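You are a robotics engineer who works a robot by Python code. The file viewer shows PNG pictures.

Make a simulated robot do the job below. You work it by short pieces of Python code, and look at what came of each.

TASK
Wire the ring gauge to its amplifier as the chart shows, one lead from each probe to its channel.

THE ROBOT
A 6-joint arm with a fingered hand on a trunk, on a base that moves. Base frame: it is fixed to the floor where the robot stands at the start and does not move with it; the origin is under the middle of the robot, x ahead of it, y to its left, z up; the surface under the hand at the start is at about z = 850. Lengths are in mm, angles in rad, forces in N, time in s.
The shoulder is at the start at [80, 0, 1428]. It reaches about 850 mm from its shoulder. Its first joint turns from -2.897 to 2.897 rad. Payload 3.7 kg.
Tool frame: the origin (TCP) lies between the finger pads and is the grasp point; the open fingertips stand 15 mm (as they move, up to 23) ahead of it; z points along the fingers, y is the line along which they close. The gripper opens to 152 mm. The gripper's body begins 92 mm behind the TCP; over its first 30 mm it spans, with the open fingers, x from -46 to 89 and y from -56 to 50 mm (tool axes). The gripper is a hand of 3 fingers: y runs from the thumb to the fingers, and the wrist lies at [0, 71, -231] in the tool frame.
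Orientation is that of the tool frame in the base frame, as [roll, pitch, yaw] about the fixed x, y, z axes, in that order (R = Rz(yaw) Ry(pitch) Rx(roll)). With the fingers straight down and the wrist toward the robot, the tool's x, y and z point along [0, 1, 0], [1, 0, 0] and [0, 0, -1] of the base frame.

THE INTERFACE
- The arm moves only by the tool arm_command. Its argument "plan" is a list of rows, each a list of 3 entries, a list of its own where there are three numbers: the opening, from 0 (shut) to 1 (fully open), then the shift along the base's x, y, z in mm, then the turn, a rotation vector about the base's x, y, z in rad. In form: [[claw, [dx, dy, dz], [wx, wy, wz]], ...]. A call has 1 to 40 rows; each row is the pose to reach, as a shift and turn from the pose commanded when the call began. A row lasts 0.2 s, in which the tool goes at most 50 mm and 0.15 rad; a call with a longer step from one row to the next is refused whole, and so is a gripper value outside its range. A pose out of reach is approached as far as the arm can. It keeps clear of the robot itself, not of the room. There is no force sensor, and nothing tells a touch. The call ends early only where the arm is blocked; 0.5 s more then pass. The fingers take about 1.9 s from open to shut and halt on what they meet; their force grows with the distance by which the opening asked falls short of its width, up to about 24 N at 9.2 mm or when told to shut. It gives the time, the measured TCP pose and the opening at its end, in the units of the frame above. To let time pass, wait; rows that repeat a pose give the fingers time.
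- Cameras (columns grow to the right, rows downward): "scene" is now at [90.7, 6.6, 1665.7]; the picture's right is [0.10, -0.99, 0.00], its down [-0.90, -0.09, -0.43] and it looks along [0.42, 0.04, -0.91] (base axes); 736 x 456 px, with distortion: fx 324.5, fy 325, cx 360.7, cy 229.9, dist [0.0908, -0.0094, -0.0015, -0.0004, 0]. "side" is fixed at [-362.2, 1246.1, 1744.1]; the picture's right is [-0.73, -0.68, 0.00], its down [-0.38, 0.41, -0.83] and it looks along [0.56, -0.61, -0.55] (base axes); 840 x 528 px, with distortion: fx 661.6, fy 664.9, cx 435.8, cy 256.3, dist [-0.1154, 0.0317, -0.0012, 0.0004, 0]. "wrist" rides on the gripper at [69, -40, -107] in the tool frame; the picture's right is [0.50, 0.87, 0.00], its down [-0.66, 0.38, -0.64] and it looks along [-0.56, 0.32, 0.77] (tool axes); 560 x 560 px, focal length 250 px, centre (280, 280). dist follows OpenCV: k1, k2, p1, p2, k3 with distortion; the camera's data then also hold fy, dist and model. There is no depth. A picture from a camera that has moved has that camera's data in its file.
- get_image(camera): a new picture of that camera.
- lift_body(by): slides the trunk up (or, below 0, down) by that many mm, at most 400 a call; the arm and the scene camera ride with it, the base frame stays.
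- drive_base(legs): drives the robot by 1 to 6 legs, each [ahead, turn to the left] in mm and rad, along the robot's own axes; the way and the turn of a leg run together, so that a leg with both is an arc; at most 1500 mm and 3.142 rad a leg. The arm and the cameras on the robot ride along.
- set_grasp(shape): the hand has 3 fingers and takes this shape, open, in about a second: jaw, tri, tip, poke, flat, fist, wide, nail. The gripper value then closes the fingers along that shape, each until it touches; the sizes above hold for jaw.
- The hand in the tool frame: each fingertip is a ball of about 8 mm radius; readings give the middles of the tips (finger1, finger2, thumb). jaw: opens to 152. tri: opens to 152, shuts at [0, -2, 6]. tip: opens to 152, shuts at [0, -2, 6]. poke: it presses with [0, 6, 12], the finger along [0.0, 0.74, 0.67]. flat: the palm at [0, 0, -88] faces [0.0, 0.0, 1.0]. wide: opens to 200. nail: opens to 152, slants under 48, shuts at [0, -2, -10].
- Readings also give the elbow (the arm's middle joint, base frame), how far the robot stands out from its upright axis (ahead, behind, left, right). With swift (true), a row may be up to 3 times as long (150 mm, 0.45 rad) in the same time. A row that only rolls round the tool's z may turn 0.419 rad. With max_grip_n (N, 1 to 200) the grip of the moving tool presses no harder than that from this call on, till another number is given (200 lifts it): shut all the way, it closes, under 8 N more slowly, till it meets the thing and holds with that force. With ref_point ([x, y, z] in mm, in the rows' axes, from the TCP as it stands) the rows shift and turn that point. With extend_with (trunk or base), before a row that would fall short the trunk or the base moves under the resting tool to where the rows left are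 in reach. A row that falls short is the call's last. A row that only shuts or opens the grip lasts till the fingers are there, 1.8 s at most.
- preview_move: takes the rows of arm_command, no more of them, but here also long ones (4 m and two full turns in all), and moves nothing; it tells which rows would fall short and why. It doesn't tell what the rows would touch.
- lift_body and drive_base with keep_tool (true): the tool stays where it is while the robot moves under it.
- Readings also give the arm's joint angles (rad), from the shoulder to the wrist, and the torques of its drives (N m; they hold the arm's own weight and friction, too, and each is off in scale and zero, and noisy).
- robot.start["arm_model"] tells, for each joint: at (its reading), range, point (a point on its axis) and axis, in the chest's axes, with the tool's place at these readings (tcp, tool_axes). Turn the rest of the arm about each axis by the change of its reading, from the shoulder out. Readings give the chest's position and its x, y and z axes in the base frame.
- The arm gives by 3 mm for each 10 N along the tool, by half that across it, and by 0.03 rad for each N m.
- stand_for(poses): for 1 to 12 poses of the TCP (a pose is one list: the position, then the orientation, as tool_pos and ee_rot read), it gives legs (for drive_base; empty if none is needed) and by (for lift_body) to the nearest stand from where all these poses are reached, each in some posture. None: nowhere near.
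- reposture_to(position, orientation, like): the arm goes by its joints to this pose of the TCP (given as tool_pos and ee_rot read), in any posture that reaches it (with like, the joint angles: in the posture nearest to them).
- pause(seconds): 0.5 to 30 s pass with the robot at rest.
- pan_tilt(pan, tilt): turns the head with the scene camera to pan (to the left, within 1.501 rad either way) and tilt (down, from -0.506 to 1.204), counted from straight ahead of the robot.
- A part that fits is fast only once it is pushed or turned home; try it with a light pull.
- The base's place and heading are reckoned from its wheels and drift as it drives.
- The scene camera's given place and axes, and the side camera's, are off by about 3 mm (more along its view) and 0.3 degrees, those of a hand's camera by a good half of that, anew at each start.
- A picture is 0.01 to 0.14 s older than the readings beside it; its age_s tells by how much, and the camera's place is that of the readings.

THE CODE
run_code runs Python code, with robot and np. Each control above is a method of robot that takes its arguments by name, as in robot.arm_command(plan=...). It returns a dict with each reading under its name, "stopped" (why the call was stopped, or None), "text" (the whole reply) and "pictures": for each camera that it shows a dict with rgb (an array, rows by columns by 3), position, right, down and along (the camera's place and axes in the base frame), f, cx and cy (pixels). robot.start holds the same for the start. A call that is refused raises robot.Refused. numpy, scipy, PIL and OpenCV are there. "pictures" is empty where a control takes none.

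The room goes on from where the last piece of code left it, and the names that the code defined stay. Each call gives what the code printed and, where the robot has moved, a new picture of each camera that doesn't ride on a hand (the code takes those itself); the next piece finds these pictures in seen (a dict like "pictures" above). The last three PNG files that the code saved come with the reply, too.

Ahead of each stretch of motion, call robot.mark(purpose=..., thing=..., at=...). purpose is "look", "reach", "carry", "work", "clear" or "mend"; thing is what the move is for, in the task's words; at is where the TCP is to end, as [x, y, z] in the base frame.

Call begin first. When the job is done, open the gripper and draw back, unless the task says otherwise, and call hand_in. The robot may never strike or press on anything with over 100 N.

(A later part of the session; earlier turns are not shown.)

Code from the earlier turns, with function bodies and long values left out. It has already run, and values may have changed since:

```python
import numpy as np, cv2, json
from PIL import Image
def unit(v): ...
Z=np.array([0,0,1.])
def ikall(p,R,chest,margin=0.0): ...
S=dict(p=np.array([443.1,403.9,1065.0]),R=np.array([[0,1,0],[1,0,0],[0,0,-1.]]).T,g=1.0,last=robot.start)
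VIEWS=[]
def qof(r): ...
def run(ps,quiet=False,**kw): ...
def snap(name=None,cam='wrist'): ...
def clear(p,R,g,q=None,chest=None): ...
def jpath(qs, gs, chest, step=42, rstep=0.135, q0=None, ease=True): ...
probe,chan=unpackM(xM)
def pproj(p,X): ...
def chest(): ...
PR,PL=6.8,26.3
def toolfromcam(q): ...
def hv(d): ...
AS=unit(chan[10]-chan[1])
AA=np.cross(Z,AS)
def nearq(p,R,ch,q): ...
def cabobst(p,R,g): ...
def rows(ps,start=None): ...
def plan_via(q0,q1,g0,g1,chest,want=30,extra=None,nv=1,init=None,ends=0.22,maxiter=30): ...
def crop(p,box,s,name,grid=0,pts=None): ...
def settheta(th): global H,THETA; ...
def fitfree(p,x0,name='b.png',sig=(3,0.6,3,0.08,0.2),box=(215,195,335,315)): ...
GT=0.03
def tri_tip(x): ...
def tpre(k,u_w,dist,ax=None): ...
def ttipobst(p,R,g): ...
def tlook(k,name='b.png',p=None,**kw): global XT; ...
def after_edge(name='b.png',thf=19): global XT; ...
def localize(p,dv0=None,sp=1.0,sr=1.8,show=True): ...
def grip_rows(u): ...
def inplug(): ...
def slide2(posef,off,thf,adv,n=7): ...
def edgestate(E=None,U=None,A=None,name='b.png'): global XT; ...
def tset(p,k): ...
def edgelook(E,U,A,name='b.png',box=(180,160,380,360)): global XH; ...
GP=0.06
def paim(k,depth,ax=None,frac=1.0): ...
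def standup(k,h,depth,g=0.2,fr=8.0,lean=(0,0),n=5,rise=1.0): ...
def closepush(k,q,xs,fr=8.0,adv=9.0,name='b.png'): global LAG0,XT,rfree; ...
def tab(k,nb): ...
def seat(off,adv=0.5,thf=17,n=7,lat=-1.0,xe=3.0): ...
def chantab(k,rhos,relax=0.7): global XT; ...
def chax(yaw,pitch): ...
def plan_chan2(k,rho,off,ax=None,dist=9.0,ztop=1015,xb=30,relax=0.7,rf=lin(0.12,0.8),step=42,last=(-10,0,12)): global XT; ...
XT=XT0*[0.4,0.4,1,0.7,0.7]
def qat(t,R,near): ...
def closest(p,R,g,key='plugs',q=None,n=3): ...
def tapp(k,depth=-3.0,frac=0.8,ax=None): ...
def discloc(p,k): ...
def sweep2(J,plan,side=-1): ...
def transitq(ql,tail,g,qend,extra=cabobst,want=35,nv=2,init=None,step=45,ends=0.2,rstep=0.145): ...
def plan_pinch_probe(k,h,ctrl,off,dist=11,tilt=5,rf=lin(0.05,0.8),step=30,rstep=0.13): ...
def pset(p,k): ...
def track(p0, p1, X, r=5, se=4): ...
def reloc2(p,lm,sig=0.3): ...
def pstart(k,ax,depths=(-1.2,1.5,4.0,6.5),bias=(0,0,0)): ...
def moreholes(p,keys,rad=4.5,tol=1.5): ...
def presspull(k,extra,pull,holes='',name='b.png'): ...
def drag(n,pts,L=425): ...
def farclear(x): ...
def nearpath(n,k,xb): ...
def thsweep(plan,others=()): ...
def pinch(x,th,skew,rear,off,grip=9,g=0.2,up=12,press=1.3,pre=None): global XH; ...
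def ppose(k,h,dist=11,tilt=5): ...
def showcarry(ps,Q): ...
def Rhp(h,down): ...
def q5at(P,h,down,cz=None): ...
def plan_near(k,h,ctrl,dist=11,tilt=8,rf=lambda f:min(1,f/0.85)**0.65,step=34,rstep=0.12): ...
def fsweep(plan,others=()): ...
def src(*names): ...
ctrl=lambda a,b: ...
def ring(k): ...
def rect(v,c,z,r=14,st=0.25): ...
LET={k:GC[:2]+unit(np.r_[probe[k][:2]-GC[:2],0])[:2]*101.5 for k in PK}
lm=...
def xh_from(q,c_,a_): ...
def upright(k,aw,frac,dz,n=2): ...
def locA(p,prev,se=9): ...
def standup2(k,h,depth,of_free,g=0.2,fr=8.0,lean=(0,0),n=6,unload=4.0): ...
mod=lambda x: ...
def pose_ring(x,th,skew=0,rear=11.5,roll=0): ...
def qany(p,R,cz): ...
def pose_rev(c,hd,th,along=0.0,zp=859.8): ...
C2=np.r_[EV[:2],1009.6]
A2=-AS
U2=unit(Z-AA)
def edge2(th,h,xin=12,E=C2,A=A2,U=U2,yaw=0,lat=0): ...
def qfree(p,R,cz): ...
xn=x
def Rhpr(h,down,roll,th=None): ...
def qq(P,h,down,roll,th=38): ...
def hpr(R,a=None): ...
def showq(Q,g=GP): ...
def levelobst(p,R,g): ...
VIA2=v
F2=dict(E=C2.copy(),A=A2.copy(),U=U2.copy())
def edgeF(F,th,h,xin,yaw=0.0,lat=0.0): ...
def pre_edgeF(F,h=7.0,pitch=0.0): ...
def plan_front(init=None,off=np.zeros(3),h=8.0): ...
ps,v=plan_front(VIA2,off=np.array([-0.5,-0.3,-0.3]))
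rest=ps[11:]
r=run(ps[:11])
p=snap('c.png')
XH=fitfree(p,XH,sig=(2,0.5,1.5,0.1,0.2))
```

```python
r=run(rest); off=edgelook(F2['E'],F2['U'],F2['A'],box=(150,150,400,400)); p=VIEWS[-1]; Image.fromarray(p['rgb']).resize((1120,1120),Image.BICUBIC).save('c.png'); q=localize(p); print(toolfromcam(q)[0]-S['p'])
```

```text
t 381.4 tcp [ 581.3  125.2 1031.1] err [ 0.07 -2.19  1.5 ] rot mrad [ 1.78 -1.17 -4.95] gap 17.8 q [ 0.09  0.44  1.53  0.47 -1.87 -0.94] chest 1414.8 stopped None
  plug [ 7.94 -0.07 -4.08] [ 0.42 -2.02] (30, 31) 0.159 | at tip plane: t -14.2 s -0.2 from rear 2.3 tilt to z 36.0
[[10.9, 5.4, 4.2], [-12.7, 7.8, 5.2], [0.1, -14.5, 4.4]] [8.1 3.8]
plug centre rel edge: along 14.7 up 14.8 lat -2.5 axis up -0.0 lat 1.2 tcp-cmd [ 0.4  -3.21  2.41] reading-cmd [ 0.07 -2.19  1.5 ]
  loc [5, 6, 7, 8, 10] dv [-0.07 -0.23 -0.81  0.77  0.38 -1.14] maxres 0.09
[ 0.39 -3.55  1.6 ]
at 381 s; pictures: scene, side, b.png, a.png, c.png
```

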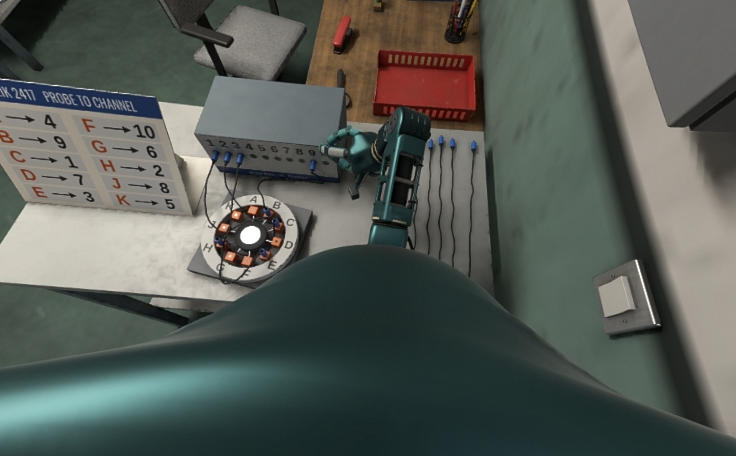

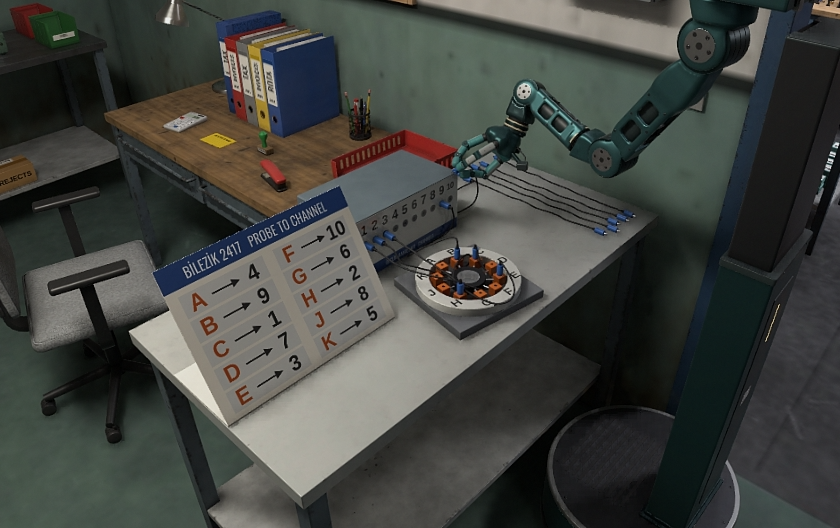

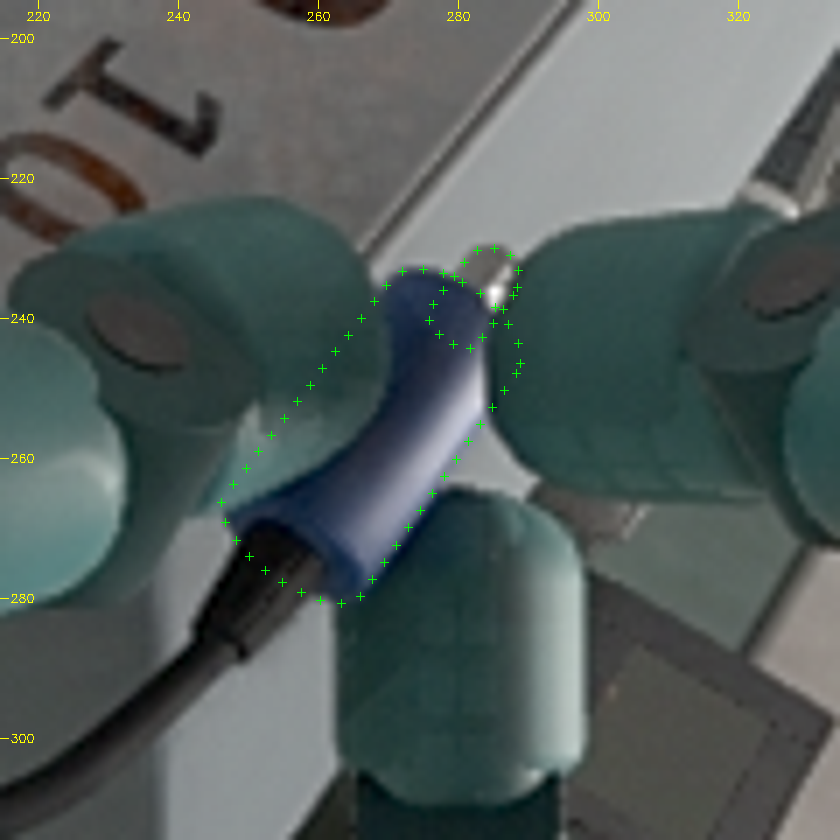

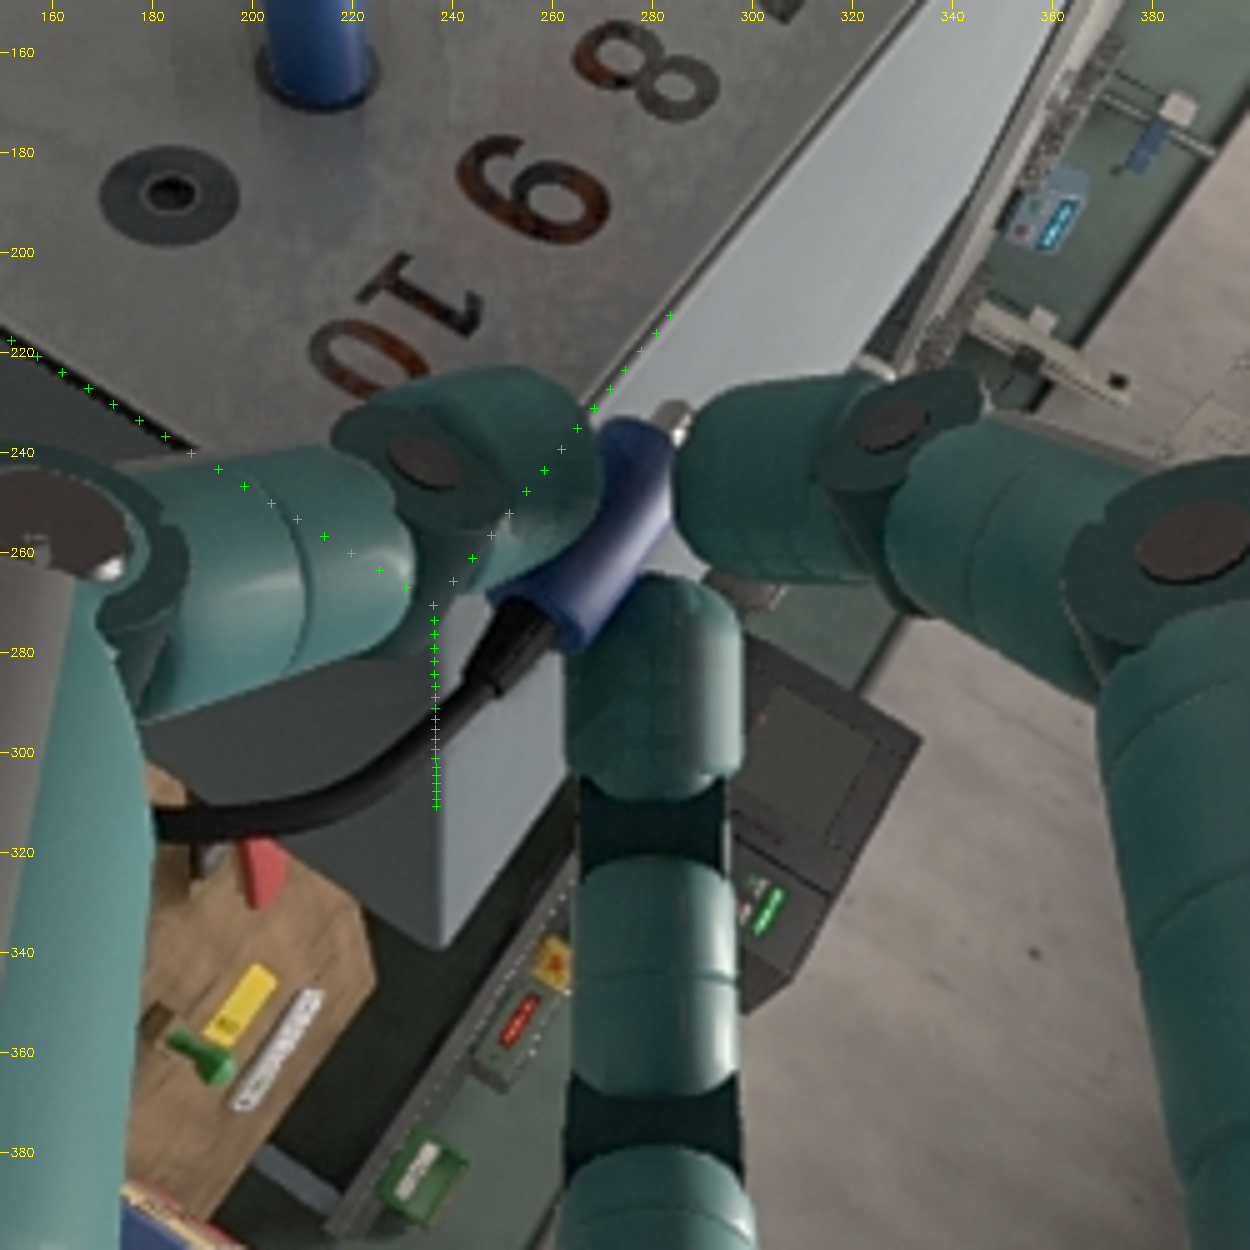

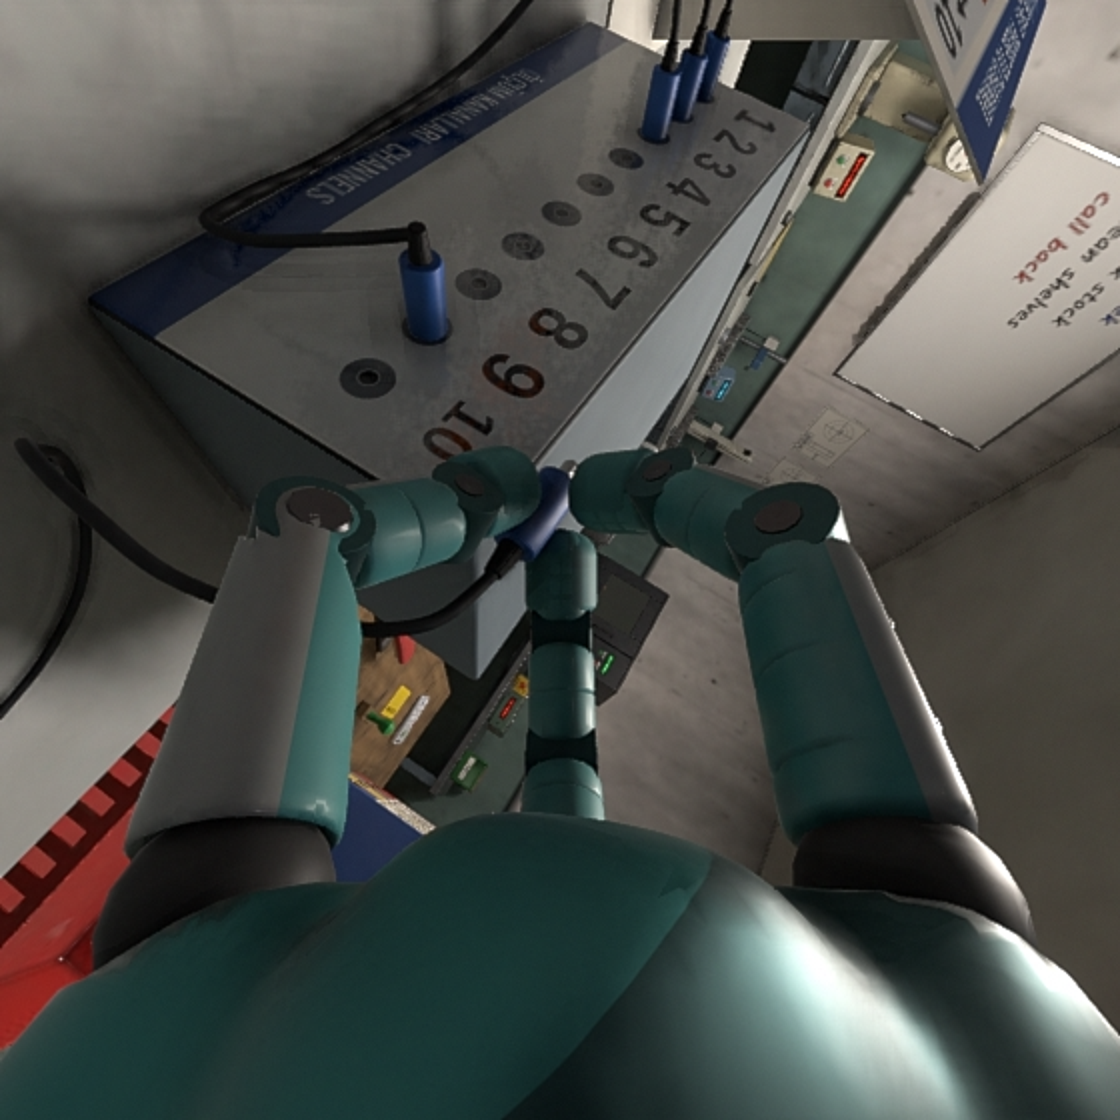

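```python
def seatF(F,off,adv=0.8,thf=17,n=7,lat=0.0,xe=3.0,dry=False):
    al,up=inplug(); rear=PL/2-al
    ps=slide2(lambda th,h,ad,yw: edgeF(F,th,h,rear+xe+ad,yw,lat),off,thf,adv,n)
    print('  amp',[round(clear(p+off,R,0.1)['amp']) for p,R,g in ps],ps[-1][0]+off,[round(float(min([s[4] for s in ikall(p,R,chest())],default=np.nan)),2) for p,R,g in ps])
    if dry: return ps
    robot.mark(purpose='work',thing='seat plug in the fingers on the amplifier edge',at=(ps[-1][0]+off).tolist())
    run(ps[:2]); run(ps[2:],max_grip_n=2.5); after_edge(thf=thf); edgestate(F['E'],F['U'],F['A'])
off=toolfromcam(q)[0]-S['p']
C=F2['E']; crop(q,(215,170,335,290),8,'a.png',20,pproj(q,[C+AA*t for t in np.arange(0,80,4)]+[C-AS*t for t in np.arange(0,120,4)]+[C-Z*t for t in np.arange(0,160,4)]))
ps=seatF(F2,off,dry=True); print(S['p'],[x[0].round(1) for x in ps])
```

```text
amp [9, 7, 5, 4, 2, 0, -1] [ 594.28  122.9  1015.78] [-1.83, -1.81, -1.8, -1.78, -1.76, -1.73, -1.71]
[ 581.23  127.39 1029.6 ] [array([ 583.7,  129.1, 1024.4]), array([ 585.6,  128.9, 1022.5]), array([ 587.2,  128.4, 1020.9]), array([ 588.8,  127.9, 1019.2]), array([ 590.5,  127.4, 1017.6]), array([ 592.2,  126.9, 1015.9]), array([ 593.9,  126.5, 1014.2])]
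at 381 s; pictures: a.png
```

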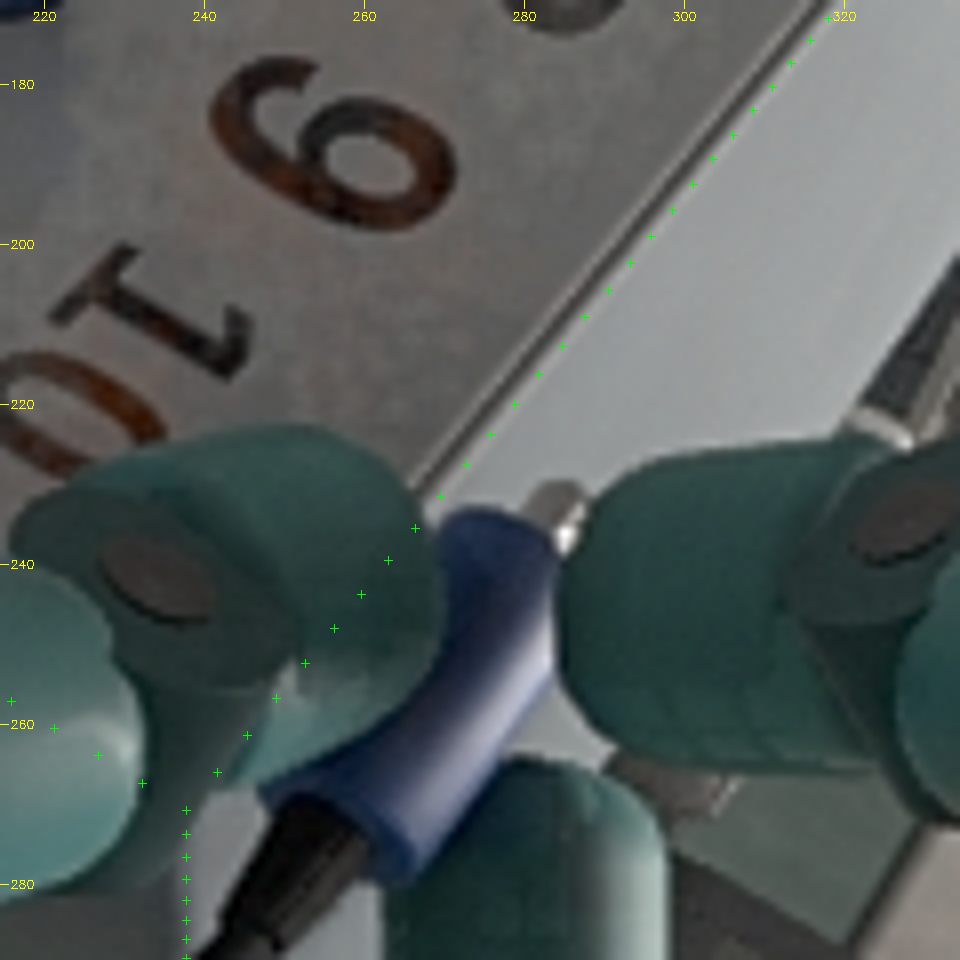

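```python
F2['E']=np.array([599.3,116.0,1009.5]); seatF(F2,off)
```

```text
amp [9, 7, 5, 4, 2, 1, -1] [ 593.11  122.86 1015.68] [-1.83, -1.82, -1.8, -1.78, -1.76, -1.74, -1.71]
t 382.2 tcp [ 583.8  126.4 1023.3] err [-0.63 -2.42  0.92] rot mrad [-0.1   3.67 -6.75] gap 17.2 q [ 0.1   0.45  1.47  0.51 -1.83 -0.96] chest 1414.8 stopped None
t 383.8 tcp [ 591.1  126.5 1016.6] err [-1.61  0.09  2.52] rot mrad [ 1.77 -4.35 -4.  ] gap 16.8 q [ 0.17  0.62  0.97  0.69 -1.71 -1.34] chest 1414.2 stopped None
[[10.9, 6.4, 4.7], [-12.3, 7.2, 5.1], [-0.3, -16.1, 5.5]]
  tripod centre [-1.48 -1.91] (tips [-0.93 -1.77] ) from rear 7.6 tilt to f1 17.7 side 2.2 tip [ 6.33  1.37 31.38] [32, 34, 2] mad 0.12 score 55 rim res 0.72
  tripod centre [-1.25 -1.97] (tips [-0.93 -1.77] ) from rear 7.8 tilt to f1 17.5 side 2.1 tip [ 6.44  1.29 31.21] [31, 31, 2] mad 0.14 score 52 rim res 0.77
  plug [18.6  5.8  2. ] tips [[17.3, 19.9, 0.7], [11.8, 1.0, -11.6], [12.0, -0.4, 14.6]] tcp-cmd [-0.53 -1.35  1.35] [[10.9, 6.4, 4.7], [-12.3, 7.2, 5.1], [-0.3, -16.1, 5.5]]
at 384 s; pictures: scene, side, b.png
```

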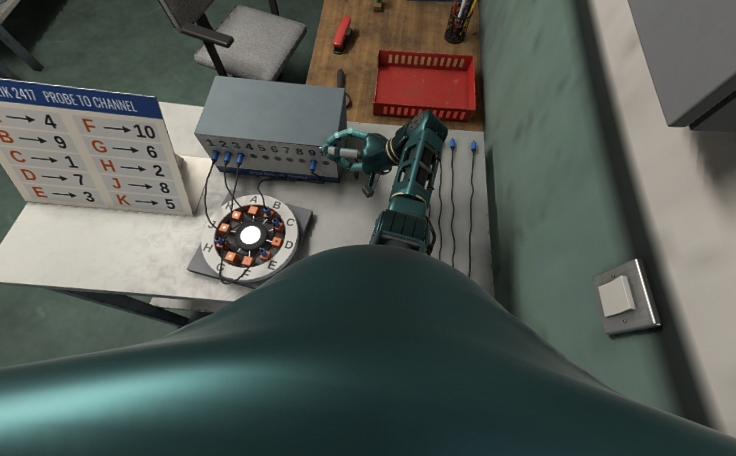

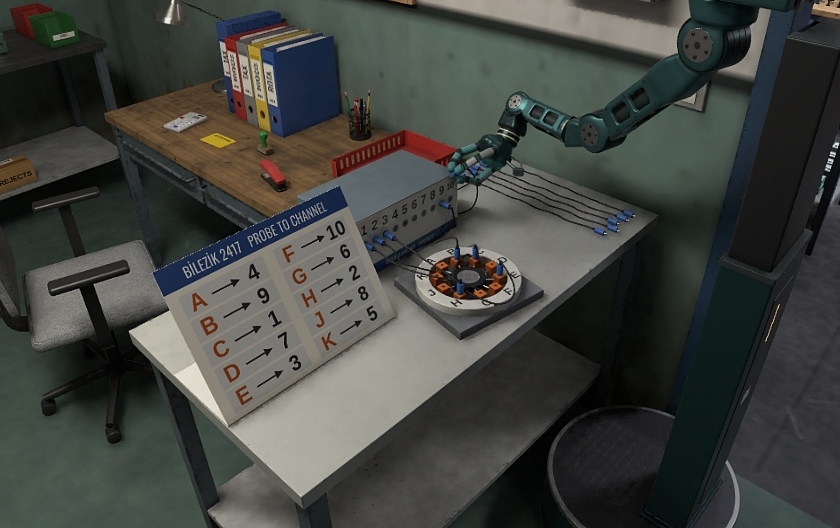

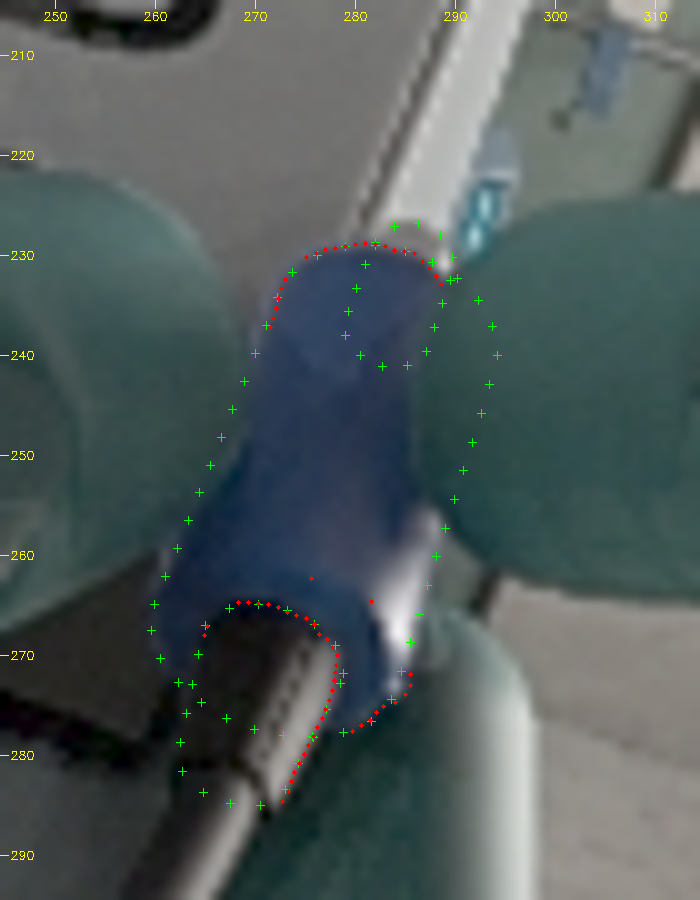

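```python
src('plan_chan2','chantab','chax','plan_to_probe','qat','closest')
for h in (180,190,200,210,225):
    for tl in (0,6):
        ax=unit(-Z+hv(h)*np.tan(np.radians(tl))); pp,RR=tpre('A',hv(h),-9.4,ax); sol=[s for s in ikall(pp,RR,chest(),0.03) if s[4]<0]
        print(h,tl,{k:round(float(v),1) for k,v in clear(pp,RR,0.1).items() if v<40},np.round(sol,2))
```

```text
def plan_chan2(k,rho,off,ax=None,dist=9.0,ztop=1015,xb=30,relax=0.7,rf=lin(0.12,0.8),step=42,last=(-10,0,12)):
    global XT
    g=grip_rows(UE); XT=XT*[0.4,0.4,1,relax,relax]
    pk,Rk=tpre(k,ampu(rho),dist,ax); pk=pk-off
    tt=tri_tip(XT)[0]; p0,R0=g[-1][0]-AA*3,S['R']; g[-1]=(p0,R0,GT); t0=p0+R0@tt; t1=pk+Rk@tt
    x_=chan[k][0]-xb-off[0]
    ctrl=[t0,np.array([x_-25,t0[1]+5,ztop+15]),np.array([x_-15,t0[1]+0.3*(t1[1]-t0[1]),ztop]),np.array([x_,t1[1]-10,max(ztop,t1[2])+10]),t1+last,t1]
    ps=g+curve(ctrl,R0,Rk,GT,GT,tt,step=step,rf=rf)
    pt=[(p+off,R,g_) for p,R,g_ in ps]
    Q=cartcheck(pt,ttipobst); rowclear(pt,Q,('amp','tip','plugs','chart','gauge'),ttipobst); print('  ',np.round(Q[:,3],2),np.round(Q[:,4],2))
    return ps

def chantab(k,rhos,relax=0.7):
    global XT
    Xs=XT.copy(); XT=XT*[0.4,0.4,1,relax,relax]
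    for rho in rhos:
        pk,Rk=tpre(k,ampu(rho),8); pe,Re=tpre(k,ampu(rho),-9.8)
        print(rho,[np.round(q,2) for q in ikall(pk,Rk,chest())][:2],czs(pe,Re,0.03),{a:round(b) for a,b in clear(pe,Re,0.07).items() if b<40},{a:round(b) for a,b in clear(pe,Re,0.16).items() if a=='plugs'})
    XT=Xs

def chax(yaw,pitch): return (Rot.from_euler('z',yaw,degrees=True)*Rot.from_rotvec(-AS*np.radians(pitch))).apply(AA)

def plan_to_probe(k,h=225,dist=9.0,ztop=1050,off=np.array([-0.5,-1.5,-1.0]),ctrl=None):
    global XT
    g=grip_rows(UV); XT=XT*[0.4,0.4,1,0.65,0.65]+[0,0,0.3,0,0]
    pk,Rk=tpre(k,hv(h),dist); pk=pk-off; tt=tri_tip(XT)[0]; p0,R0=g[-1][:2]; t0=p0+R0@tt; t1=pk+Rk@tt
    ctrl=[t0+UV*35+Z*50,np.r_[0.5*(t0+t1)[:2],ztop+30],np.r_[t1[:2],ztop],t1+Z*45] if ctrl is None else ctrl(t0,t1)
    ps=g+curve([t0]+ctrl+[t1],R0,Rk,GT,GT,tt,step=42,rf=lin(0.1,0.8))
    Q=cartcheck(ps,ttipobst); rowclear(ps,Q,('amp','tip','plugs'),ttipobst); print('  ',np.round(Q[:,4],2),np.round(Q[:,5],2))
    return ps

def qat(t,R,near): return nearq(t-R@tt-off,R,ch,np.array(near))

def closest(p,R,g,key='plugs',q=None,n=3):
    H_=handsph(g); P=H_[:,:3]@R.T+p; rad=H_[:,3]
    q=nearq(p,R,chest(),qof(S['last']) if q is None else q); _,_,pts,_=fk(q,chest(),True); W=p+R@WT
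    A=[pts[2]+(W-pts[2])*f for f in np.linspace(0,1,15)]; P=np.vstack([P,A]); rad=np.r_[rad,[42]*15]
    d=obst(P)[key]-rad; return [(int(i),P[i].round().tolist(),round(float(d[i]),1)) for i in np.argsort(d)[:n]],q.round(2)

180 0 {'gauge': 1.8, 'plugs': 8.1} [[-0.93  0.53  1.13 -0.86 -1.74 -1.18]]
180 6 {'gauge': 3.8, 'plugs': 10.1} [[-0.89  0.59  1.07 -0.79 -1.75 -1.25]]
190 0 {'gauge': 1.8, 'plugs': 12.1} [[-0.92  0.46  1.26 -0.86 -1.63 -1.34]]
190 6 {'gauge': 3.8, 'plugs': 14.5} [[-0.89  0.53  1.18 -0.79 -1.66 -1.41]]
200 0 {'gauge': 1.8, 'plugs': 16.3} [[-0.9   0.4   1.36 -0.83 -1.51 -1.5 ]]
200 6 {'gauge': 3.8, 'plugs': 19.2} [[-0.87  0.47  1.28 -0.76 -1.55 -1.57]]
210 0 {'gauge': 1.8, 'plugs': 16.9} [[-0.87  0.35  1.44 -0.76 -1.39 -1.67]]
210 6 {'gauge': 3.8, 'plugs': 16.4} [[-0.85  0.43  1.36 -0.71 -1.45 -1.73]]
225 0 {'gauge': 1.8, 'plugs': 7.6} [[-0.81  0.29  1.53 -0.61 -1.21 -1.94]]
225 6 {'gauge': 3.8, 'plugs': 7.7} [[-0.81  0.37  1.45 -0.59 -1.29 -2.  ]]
at 384 s; pictures: none, as the robot has not moved
```

```python
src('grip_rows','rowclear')
def plan_probe2(k,h,off,dist=10.0,relax=0.7,want=35,nv=2,tail=35,init=None,U=None):
    global XT
    g=grip_rows(F2['U'] if U is None else U); XT=XT*[0.4,0.4,1,relax,relax]
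    pk,Rk=tpre(k,hv(h),dist); pk=pk-off; ch=chest()
    ql=[]; qq_=qof(S['last'])
    for p_,R_,_ in g: qq_=nearq(p_,R_,ch,qq_); ql.append(qq_)
    q1=[s for s in ikall(pk,Rk,ch) if s[4]<0][0]; qt=nearq(pk+Z*tail,Rk,ch,q1)
    ex=lambda p,R,g:{**cabobst(p,R,g),'tip':ttipobst(p,R,g)['tip']+8}
    v=plan_via(ql[-1],qt,GT,GT,ch,want=want,nv=nv,extra=ex,ends=0.25,init=init)
    keep=S['g']; S['g']=GT; ps,Q=jpath(v+[qt,q1],[GT]*(nv+2),ch,q0=ql[-1],step=40,rstep=0.14); S['g']=keep; ps[-1]=(pk,Rk,GT)
    for (p_,R_,g_),q_ in zip(ps,Q):
        t=p_+R_@tri_tip(XT)[0]; print('  ',t.round().astype(int),'down %d'%np.degrees(np.arcsin(-R_[2,2])),{a:int(b) for a,b in {**clear(p_,R_,GT,q_,ch),**ex(p_,R_,GT)}.items() if b<35},q_[3:].round(2))
    ps=g+ps; print('  ',robot.preview_move(plan=rows(ps))['text'].split('\n')[0]); return ps
XT0=XT.copy(); ps=plan_probe2('A',198,np.array([0,-2.0,1.0]))
```

```text
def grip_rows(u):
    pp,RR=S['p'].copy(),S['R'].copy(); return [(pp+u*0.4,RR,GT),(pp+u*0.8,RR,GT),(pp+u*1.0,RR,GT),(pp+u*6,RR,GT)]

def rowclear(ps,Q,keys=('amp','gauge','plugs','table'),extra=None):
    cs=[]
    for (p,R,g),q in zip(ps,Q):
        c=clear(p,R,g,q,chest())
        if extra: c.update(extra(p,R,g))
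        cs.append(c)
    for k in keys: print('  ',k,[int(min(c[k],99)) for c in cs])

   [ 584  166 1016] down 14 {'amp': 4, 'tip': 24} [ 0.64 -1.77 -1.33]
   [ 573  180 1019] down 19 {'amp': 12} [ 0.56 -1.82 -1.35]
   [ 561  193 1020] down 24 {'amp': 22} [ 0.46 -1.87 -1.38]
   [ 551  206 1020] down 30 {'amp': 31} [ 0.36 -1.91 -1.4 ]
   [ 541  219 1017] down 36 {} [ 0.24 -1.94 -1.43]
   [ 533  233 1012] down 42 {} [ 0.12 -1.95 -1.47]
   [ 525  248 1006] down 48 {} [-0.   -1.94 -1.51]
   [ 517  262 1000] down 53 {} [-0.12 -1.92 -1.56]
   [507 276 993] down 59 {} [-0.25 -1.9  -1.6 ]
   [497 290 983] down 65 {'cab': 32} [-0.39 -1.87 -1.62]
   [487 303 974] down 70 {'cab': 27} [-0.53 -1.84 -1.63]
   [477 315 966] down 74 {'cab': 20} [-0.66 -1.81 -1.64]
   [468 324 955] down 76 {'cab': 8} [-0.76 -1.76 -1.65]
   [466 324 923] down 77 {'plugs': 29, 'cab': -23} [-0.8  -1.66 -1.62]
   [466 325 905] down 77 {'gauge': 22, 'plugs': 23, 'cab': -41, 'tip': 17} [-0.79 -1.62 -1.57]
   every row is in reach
at 384 s; pictures: scene, side
```

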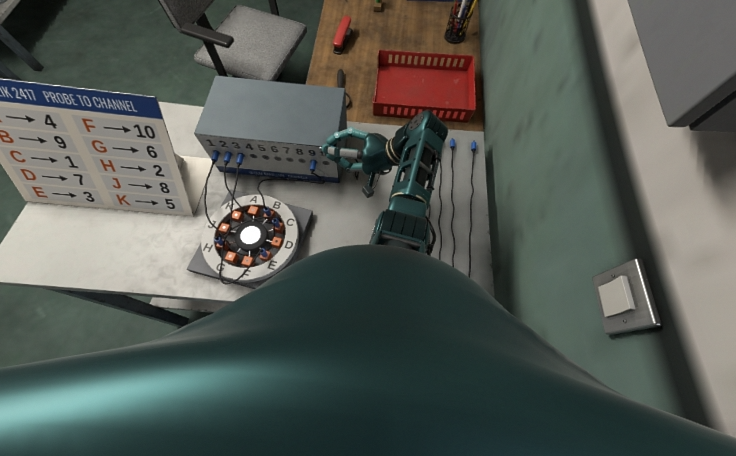

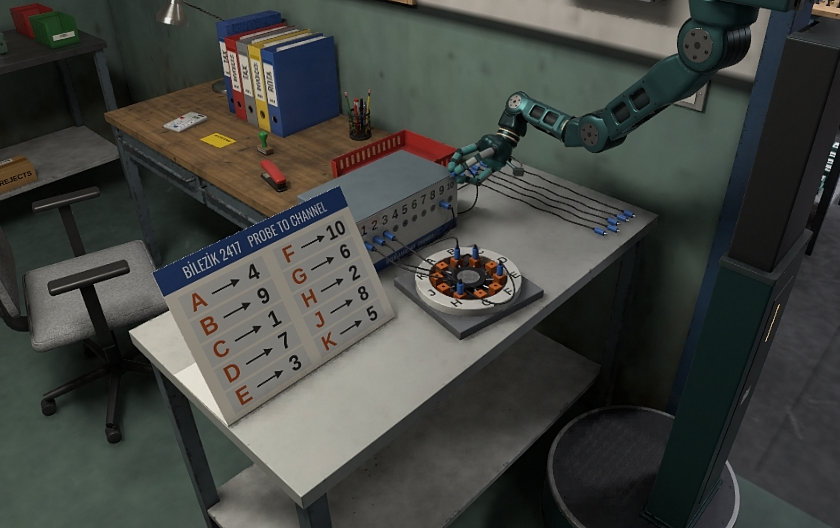

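```python
def plan_probe2(k,h,off,dist=10.0,relax=0.7,want=35,nv=2,tail=35,init=None,U=None,ex2=None):
    global XT
    g=grip_rows(F2['U'] if U is None else U); XT=XT*[0.4,0.4,1,relax,relax]
    pk,Rk=tpre(k,hv(h),dist); pk=pk-off; ch=chest()
    ql=[]; qq_=qof(S['last'])
    for p_,R_,_ in g: qq_=nearq(p_,R_,ch,qq_); ql.append(qq_)
    q1=[s for s in ikall(pk,Rk,ch) if s[4]<0][0]; qt=nearq(pk+Z*tail,Rk,ch,q1)
    ex=lambda p,R,g:{**cabobst(p,R,g),'tip':ttipobst(p,R,g)['tip']+8,'face':(600-p[0])*0.42,**(ex2(p,R,g) if ex2 else {})}
    v=plan_via(ql[-1],qt,GT,GT,ch,want=want,nv=nv,extra=ex,ends=0.25,init=init)
    keep=S['g']; S['g']=GT; ps,Q=jpath(v+[qt,q1],[GT]*(nv+2),ch,q0=ql[-1],step=40,rstep=0.14); S['g']=keep; ps[-1]=(pk,Rk,GT)
    for (p_,R_,g_),q_ in zip(ps,Q):
        t=p_+R_@tri_tip(XT)[0]; print('  ',t.round().astype(int),'down %d'%np.degrees(np.arcsin(-R_[2,2])),{a:int(b) for a,b in {**clear(p_,R_,GT,q_,ch),**ex(p_,R_,GT)}.items() if b<30},q_[3:].round(2))
    ps=g+ps; print('  ',robot.preview_move(plan=rows(ps))['text'].split('\n')[0]); return ps
XT=XT0.copy(); ps=plan_probe2('A',198,np.array([0,-2.0,1.0]),nv=3)
```

```text
[ 578  168 1015] down 13 {'amp': 4, 'face': 9} [ 0.66 -1.77 -1.33]
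   [ 553  184 1015] down 17 {'amp': 20, 'face': 18} [ 0.59 -1.84 -1.36]
   [ 531  197 1012] down 22 {'face': 27} [ 0.51 -1.89 -1.38]
   [ 513  210 1009] down 27 {} [ 0.43 -1.93 -1.41]
   [ 503  223 1005] down 32 {} [ 0.33 -1.95 -1.45]
   [ 499  235 1002] down 37 {} [ 0.22 -1.95 -1.49]
   [496 247 999] down 43 {} [ 0.11 -1.94 -1.53]
   [493 259 997] down 48 {} [-0.   -1.93 -1.57]
   [490 271 994] down 54 {} [-0.13 -1.92 -1.61]
   [485 282 989] down 60 {} [-0.26 -1.91 -1.65]
   [481 294 981] down 66 {} [-0.38 -1.88 -1.68]
   [476 304 970] down 71 {'cab': 23} [-0.52 -1.84 -1.68]
   [470 314 962] down 75 {'cab': 16} [-0.65 -1.8  -1.68]
   [466 322 953] down 77 {'cab': 6} [-0.76 -1.75 -1.67]
   [467 325 922] down 77 {'plugs': 29, 'cab': -24} [-0.8  -1.66 -1.62]
   [466 325 905] down 77 {'gauge': 22, 'plugs': 23, 'cab': -41, 'tip': 17} [-0.79 -1.62 -1.57]
   every row is in reach
at 384 s; pictures: scene, side
```

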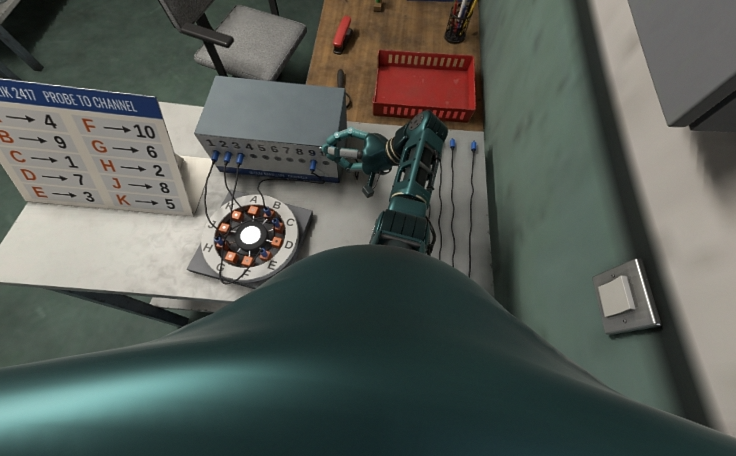

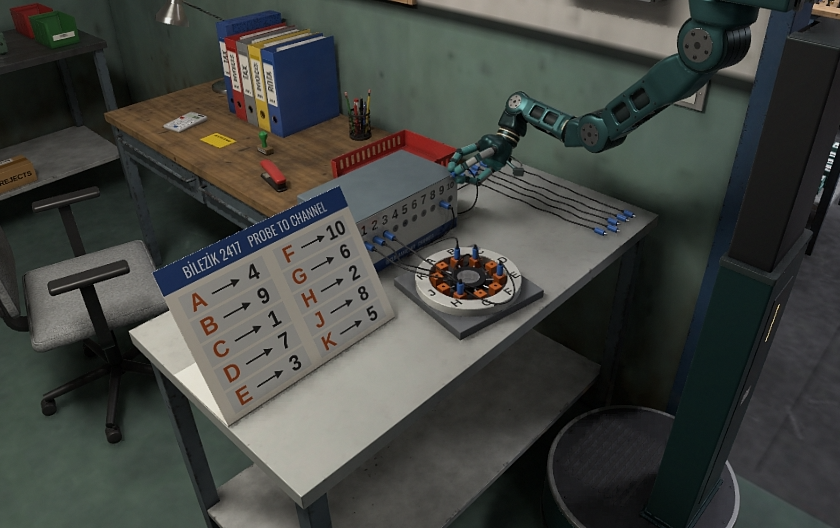

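```python
robot.mark(purpose='carry',thing='plug of lead A-4 to probe A',at=ps[-1][0].tolist())
r=run(ps,max_grip_n=18); print(r['fingertips']); p=snap('c.png'); d,aw=tlook('A',p=p,multi=True)
```

```text
t 388.6 tcp [463.7 324.1 937.3] err [-0.01 -0.48  0.3 ] rot mrad [-1.6  -2.09 -0.49] gap 14.1 q [-0.89  0.48  1.33 -0.79 -1.62 -1.57] chest 1414.2 stopped None
[[9.7, 5.9, 5.2], [-10.2, 5.4, 4.8], [0.1, -13.8, 4.7]]
  loc ['A', 'G', 4, 5] dv [-0.94  0.85  0.7   0.82 -0.33 -0.56] maxres 0.24
  tripod centre [-0.63 -2.  ] (tips [-0.11 -1.57] ) from rear 8.1 tilt to f1 10.9 side -0.1 tip [ 3.77  0.61 31.68] [45, 35, 18] mad 0.19 score 76 rim res -0.09
  tip-hole lateral [1.11 1.38 0.  ] depth -11.14 tilt 2.4 deg [ 0.02  0.04 -1.  ] | tcp-cmd [-0.44 -0.91  1.64]
at 389 s; pictures: scene, side, c.png, b.png
```

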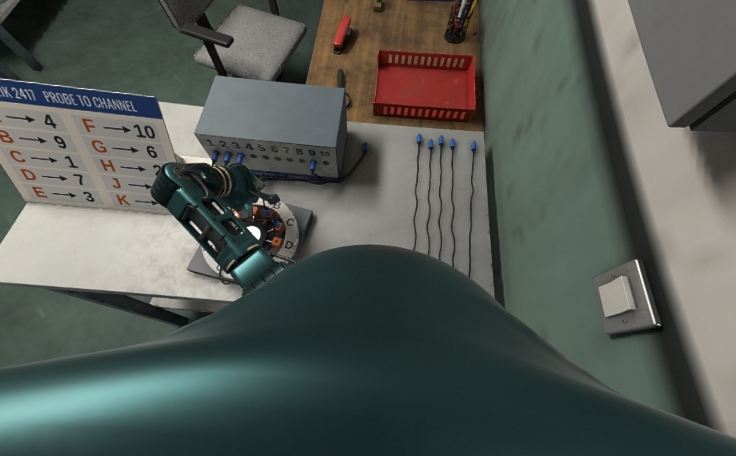

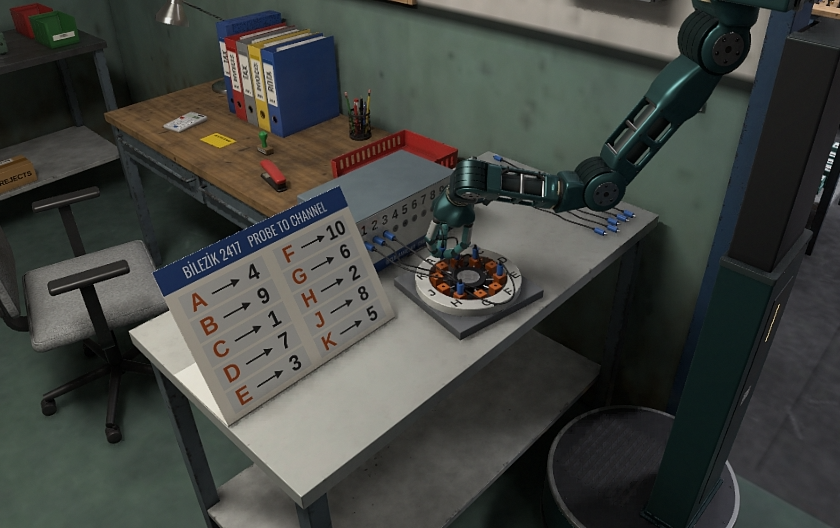

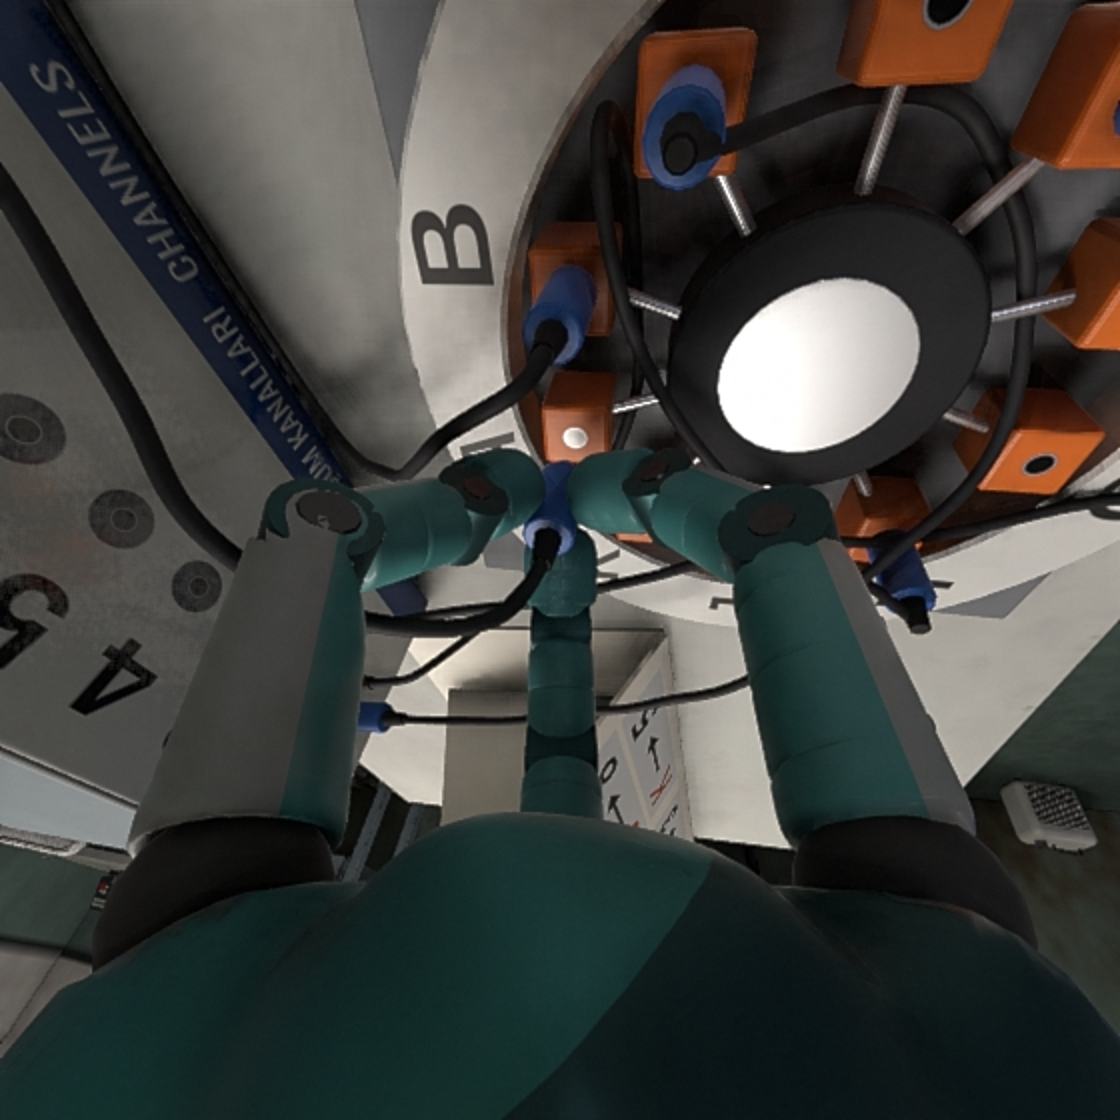

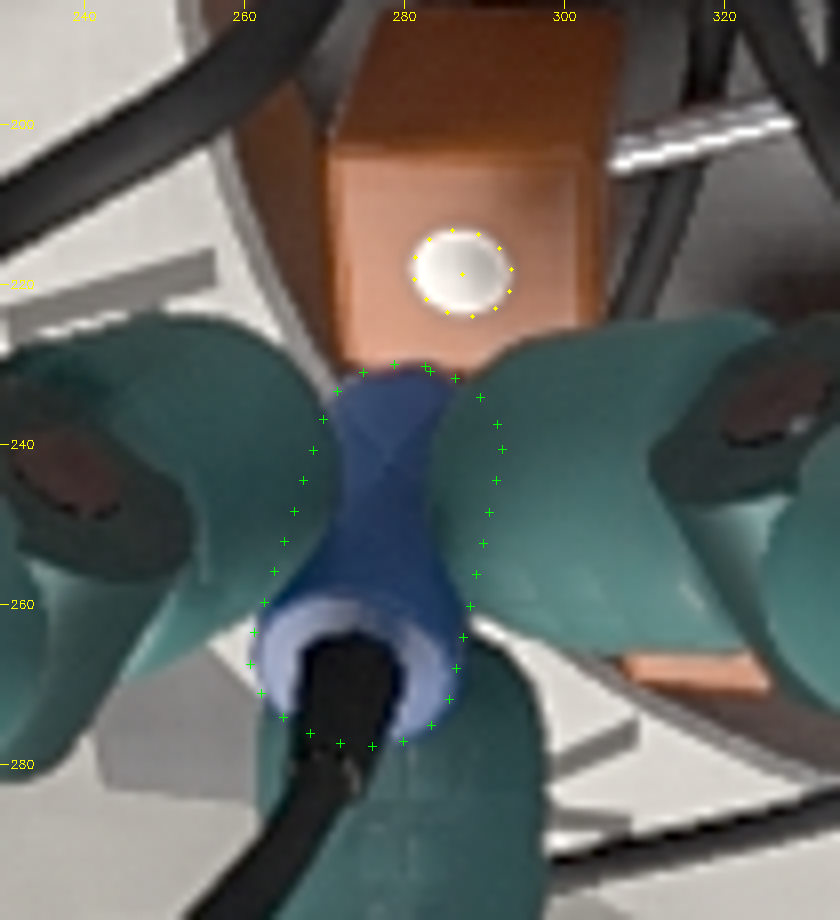

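```python
d,aw=tapp('A',-3,0.7)
```

```text
t 389.4 tcp [462.4 323.  930.6] err [-0.67 -1.03  1.69] rot mrad [-0.46 -4.09 -1.71] gap 14.1 q [-0.89  0.5   1.28 -0.8  -1.62 -1.57] chest 1413.6 stopped None
  loc ['G', 4, 5] dv [ 0.83  0.96 -0.1   0.47 -0.07 -0.65] maxres 0.05
  tripod centre [-0.78 -2.03] (tips [-0.11 -1.57] ) from rear 8.2 tilt to f1 10.2 side -0.5 tip [ 3.27  0.59 31.71] [46, 39, 18] mad 0.15 score 88 rim res -0.08
  tip-hole lateral [ 1.24 -0.3   0.  ] depth -3.49 tilt 1.5 deg [ 0.01  0.02 -1.  ] | tcp-cmd [ 0.46 -1.58  2.07]
at 389 s; pictures: scene, side, b.png
```

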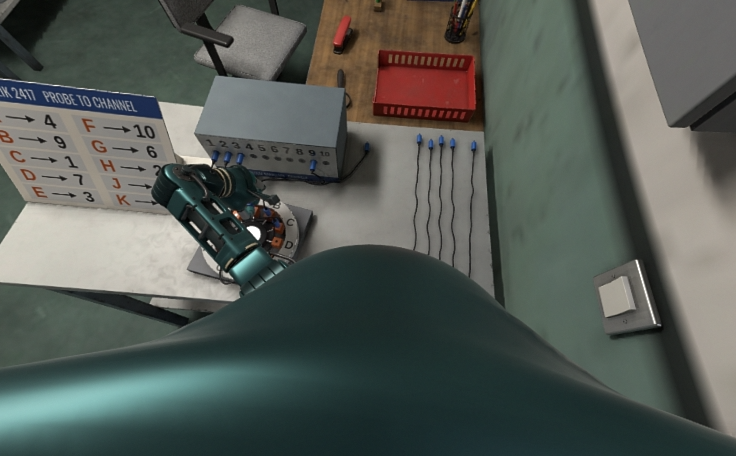

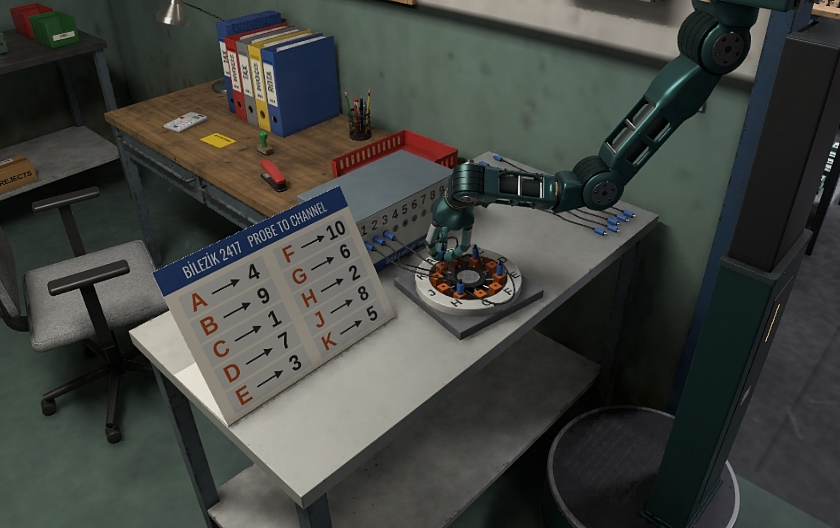

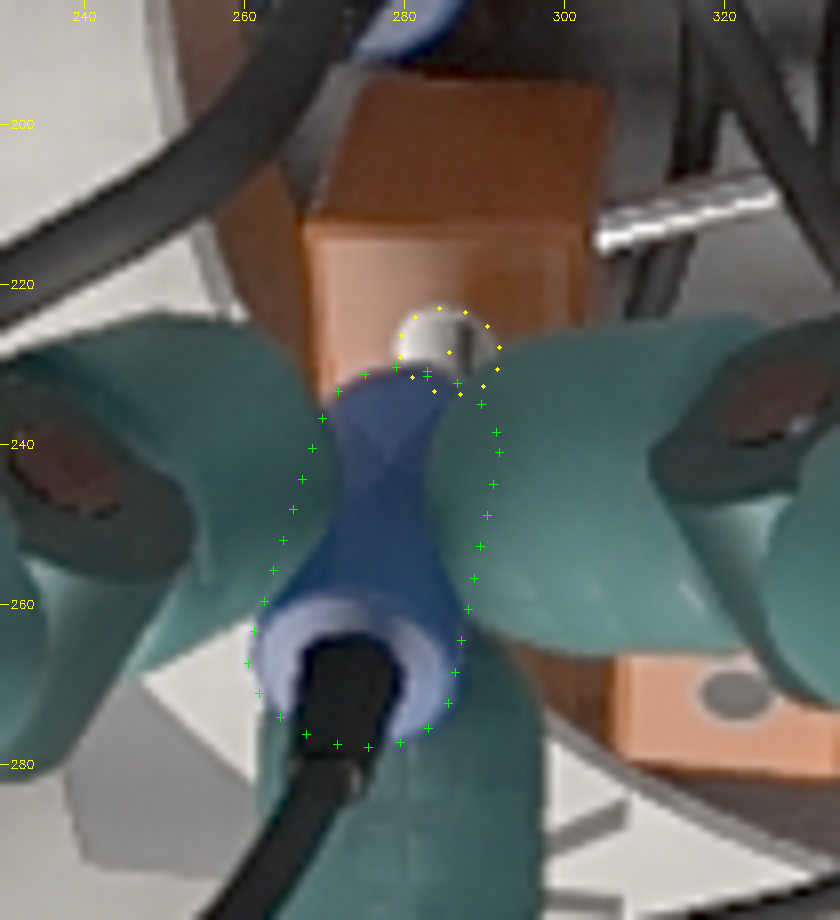

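```python
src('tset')
p=VIEWS[-1]; pprev=VIEWS[-2]
lm=track(pprev,p,[np.r_[LET['B'],895.5],np.r_[probe['A'][:2]+[-2,-7],895.8]],r=5)+track(pprev,p,[probe['D'],probe['F']],r=5)
p['ob']=[o for o in p['ob'] if isinstance(o[0],str)]; reloc2(p,lm); moreholes(p,'K'); reloc2(p,lm); tset(p,'A')
```

```text
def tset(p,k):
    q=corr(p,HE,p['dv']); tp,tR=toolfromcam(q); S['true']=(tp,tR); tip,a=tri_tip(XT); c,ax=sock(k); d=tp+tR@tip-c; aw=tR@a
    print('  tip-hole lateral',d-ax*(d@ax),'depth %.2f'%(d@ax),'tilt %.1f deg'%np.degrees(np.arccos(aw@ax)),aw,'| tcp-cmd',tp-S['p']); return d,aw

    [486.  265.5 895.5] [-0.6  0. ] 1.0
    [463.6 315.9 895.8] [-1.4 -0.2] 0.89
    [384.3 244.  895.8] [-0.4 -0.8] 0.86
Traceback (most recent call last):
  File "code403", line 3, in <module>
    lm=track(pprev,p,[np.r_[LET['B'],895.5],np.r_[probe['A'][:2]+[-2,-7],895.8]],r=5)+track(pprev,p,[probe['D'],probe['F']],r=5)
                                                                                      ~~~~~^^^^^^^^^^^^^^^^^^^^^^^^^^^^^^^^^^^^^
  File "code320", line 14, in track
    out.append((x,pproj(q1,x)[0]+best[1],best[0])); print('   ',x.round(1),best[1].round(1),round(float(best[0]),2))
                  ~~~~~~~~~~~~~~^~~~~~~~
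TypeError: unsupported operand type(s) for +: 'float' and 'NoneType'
at 389 s; pictures: none, as the robot has not moved
```

```python
lm=track(pprev,p,[np.r_[LET['B'],895.5],np.r_[probe['A'][:2]+[-2,-7],895.8]],r=5)
p['ob']=[o for o in p['ob'] if isinstance(o[0],str)]; reloc2(p,lm); moreholes(p,'K'); reloc2(p,lm); tset(p,'A')
```

```text
[486.  265.5 895.5] [-0.6  0. ] 1.0
    [463.6 315.9 895.8] [-1.4 -0.2] 0.89
  dv [ 0.48  1.16 -0.3   0.34 -0.6  -1.02] 0.9
    K [321.6 271.6] [ 0.08 -0.2 ]
  reloc [ 0.66  1.19 -0.23  0.48 -0.69 -0.12] 0.04209661975534118
  dv [ 0.46  1.13 -0.27  0.56 -0.75 -1.07] 0.93
  tip-hole lateral [ 1.   -0.14  0.  ] depth -3.36 tilt 1.5 deg [ 0.02  0.02 -1.  ] | tcp-cmd [ 0.19 -1.42  1.94]
at 389 s; pictures: none, as the robot has not moved
```

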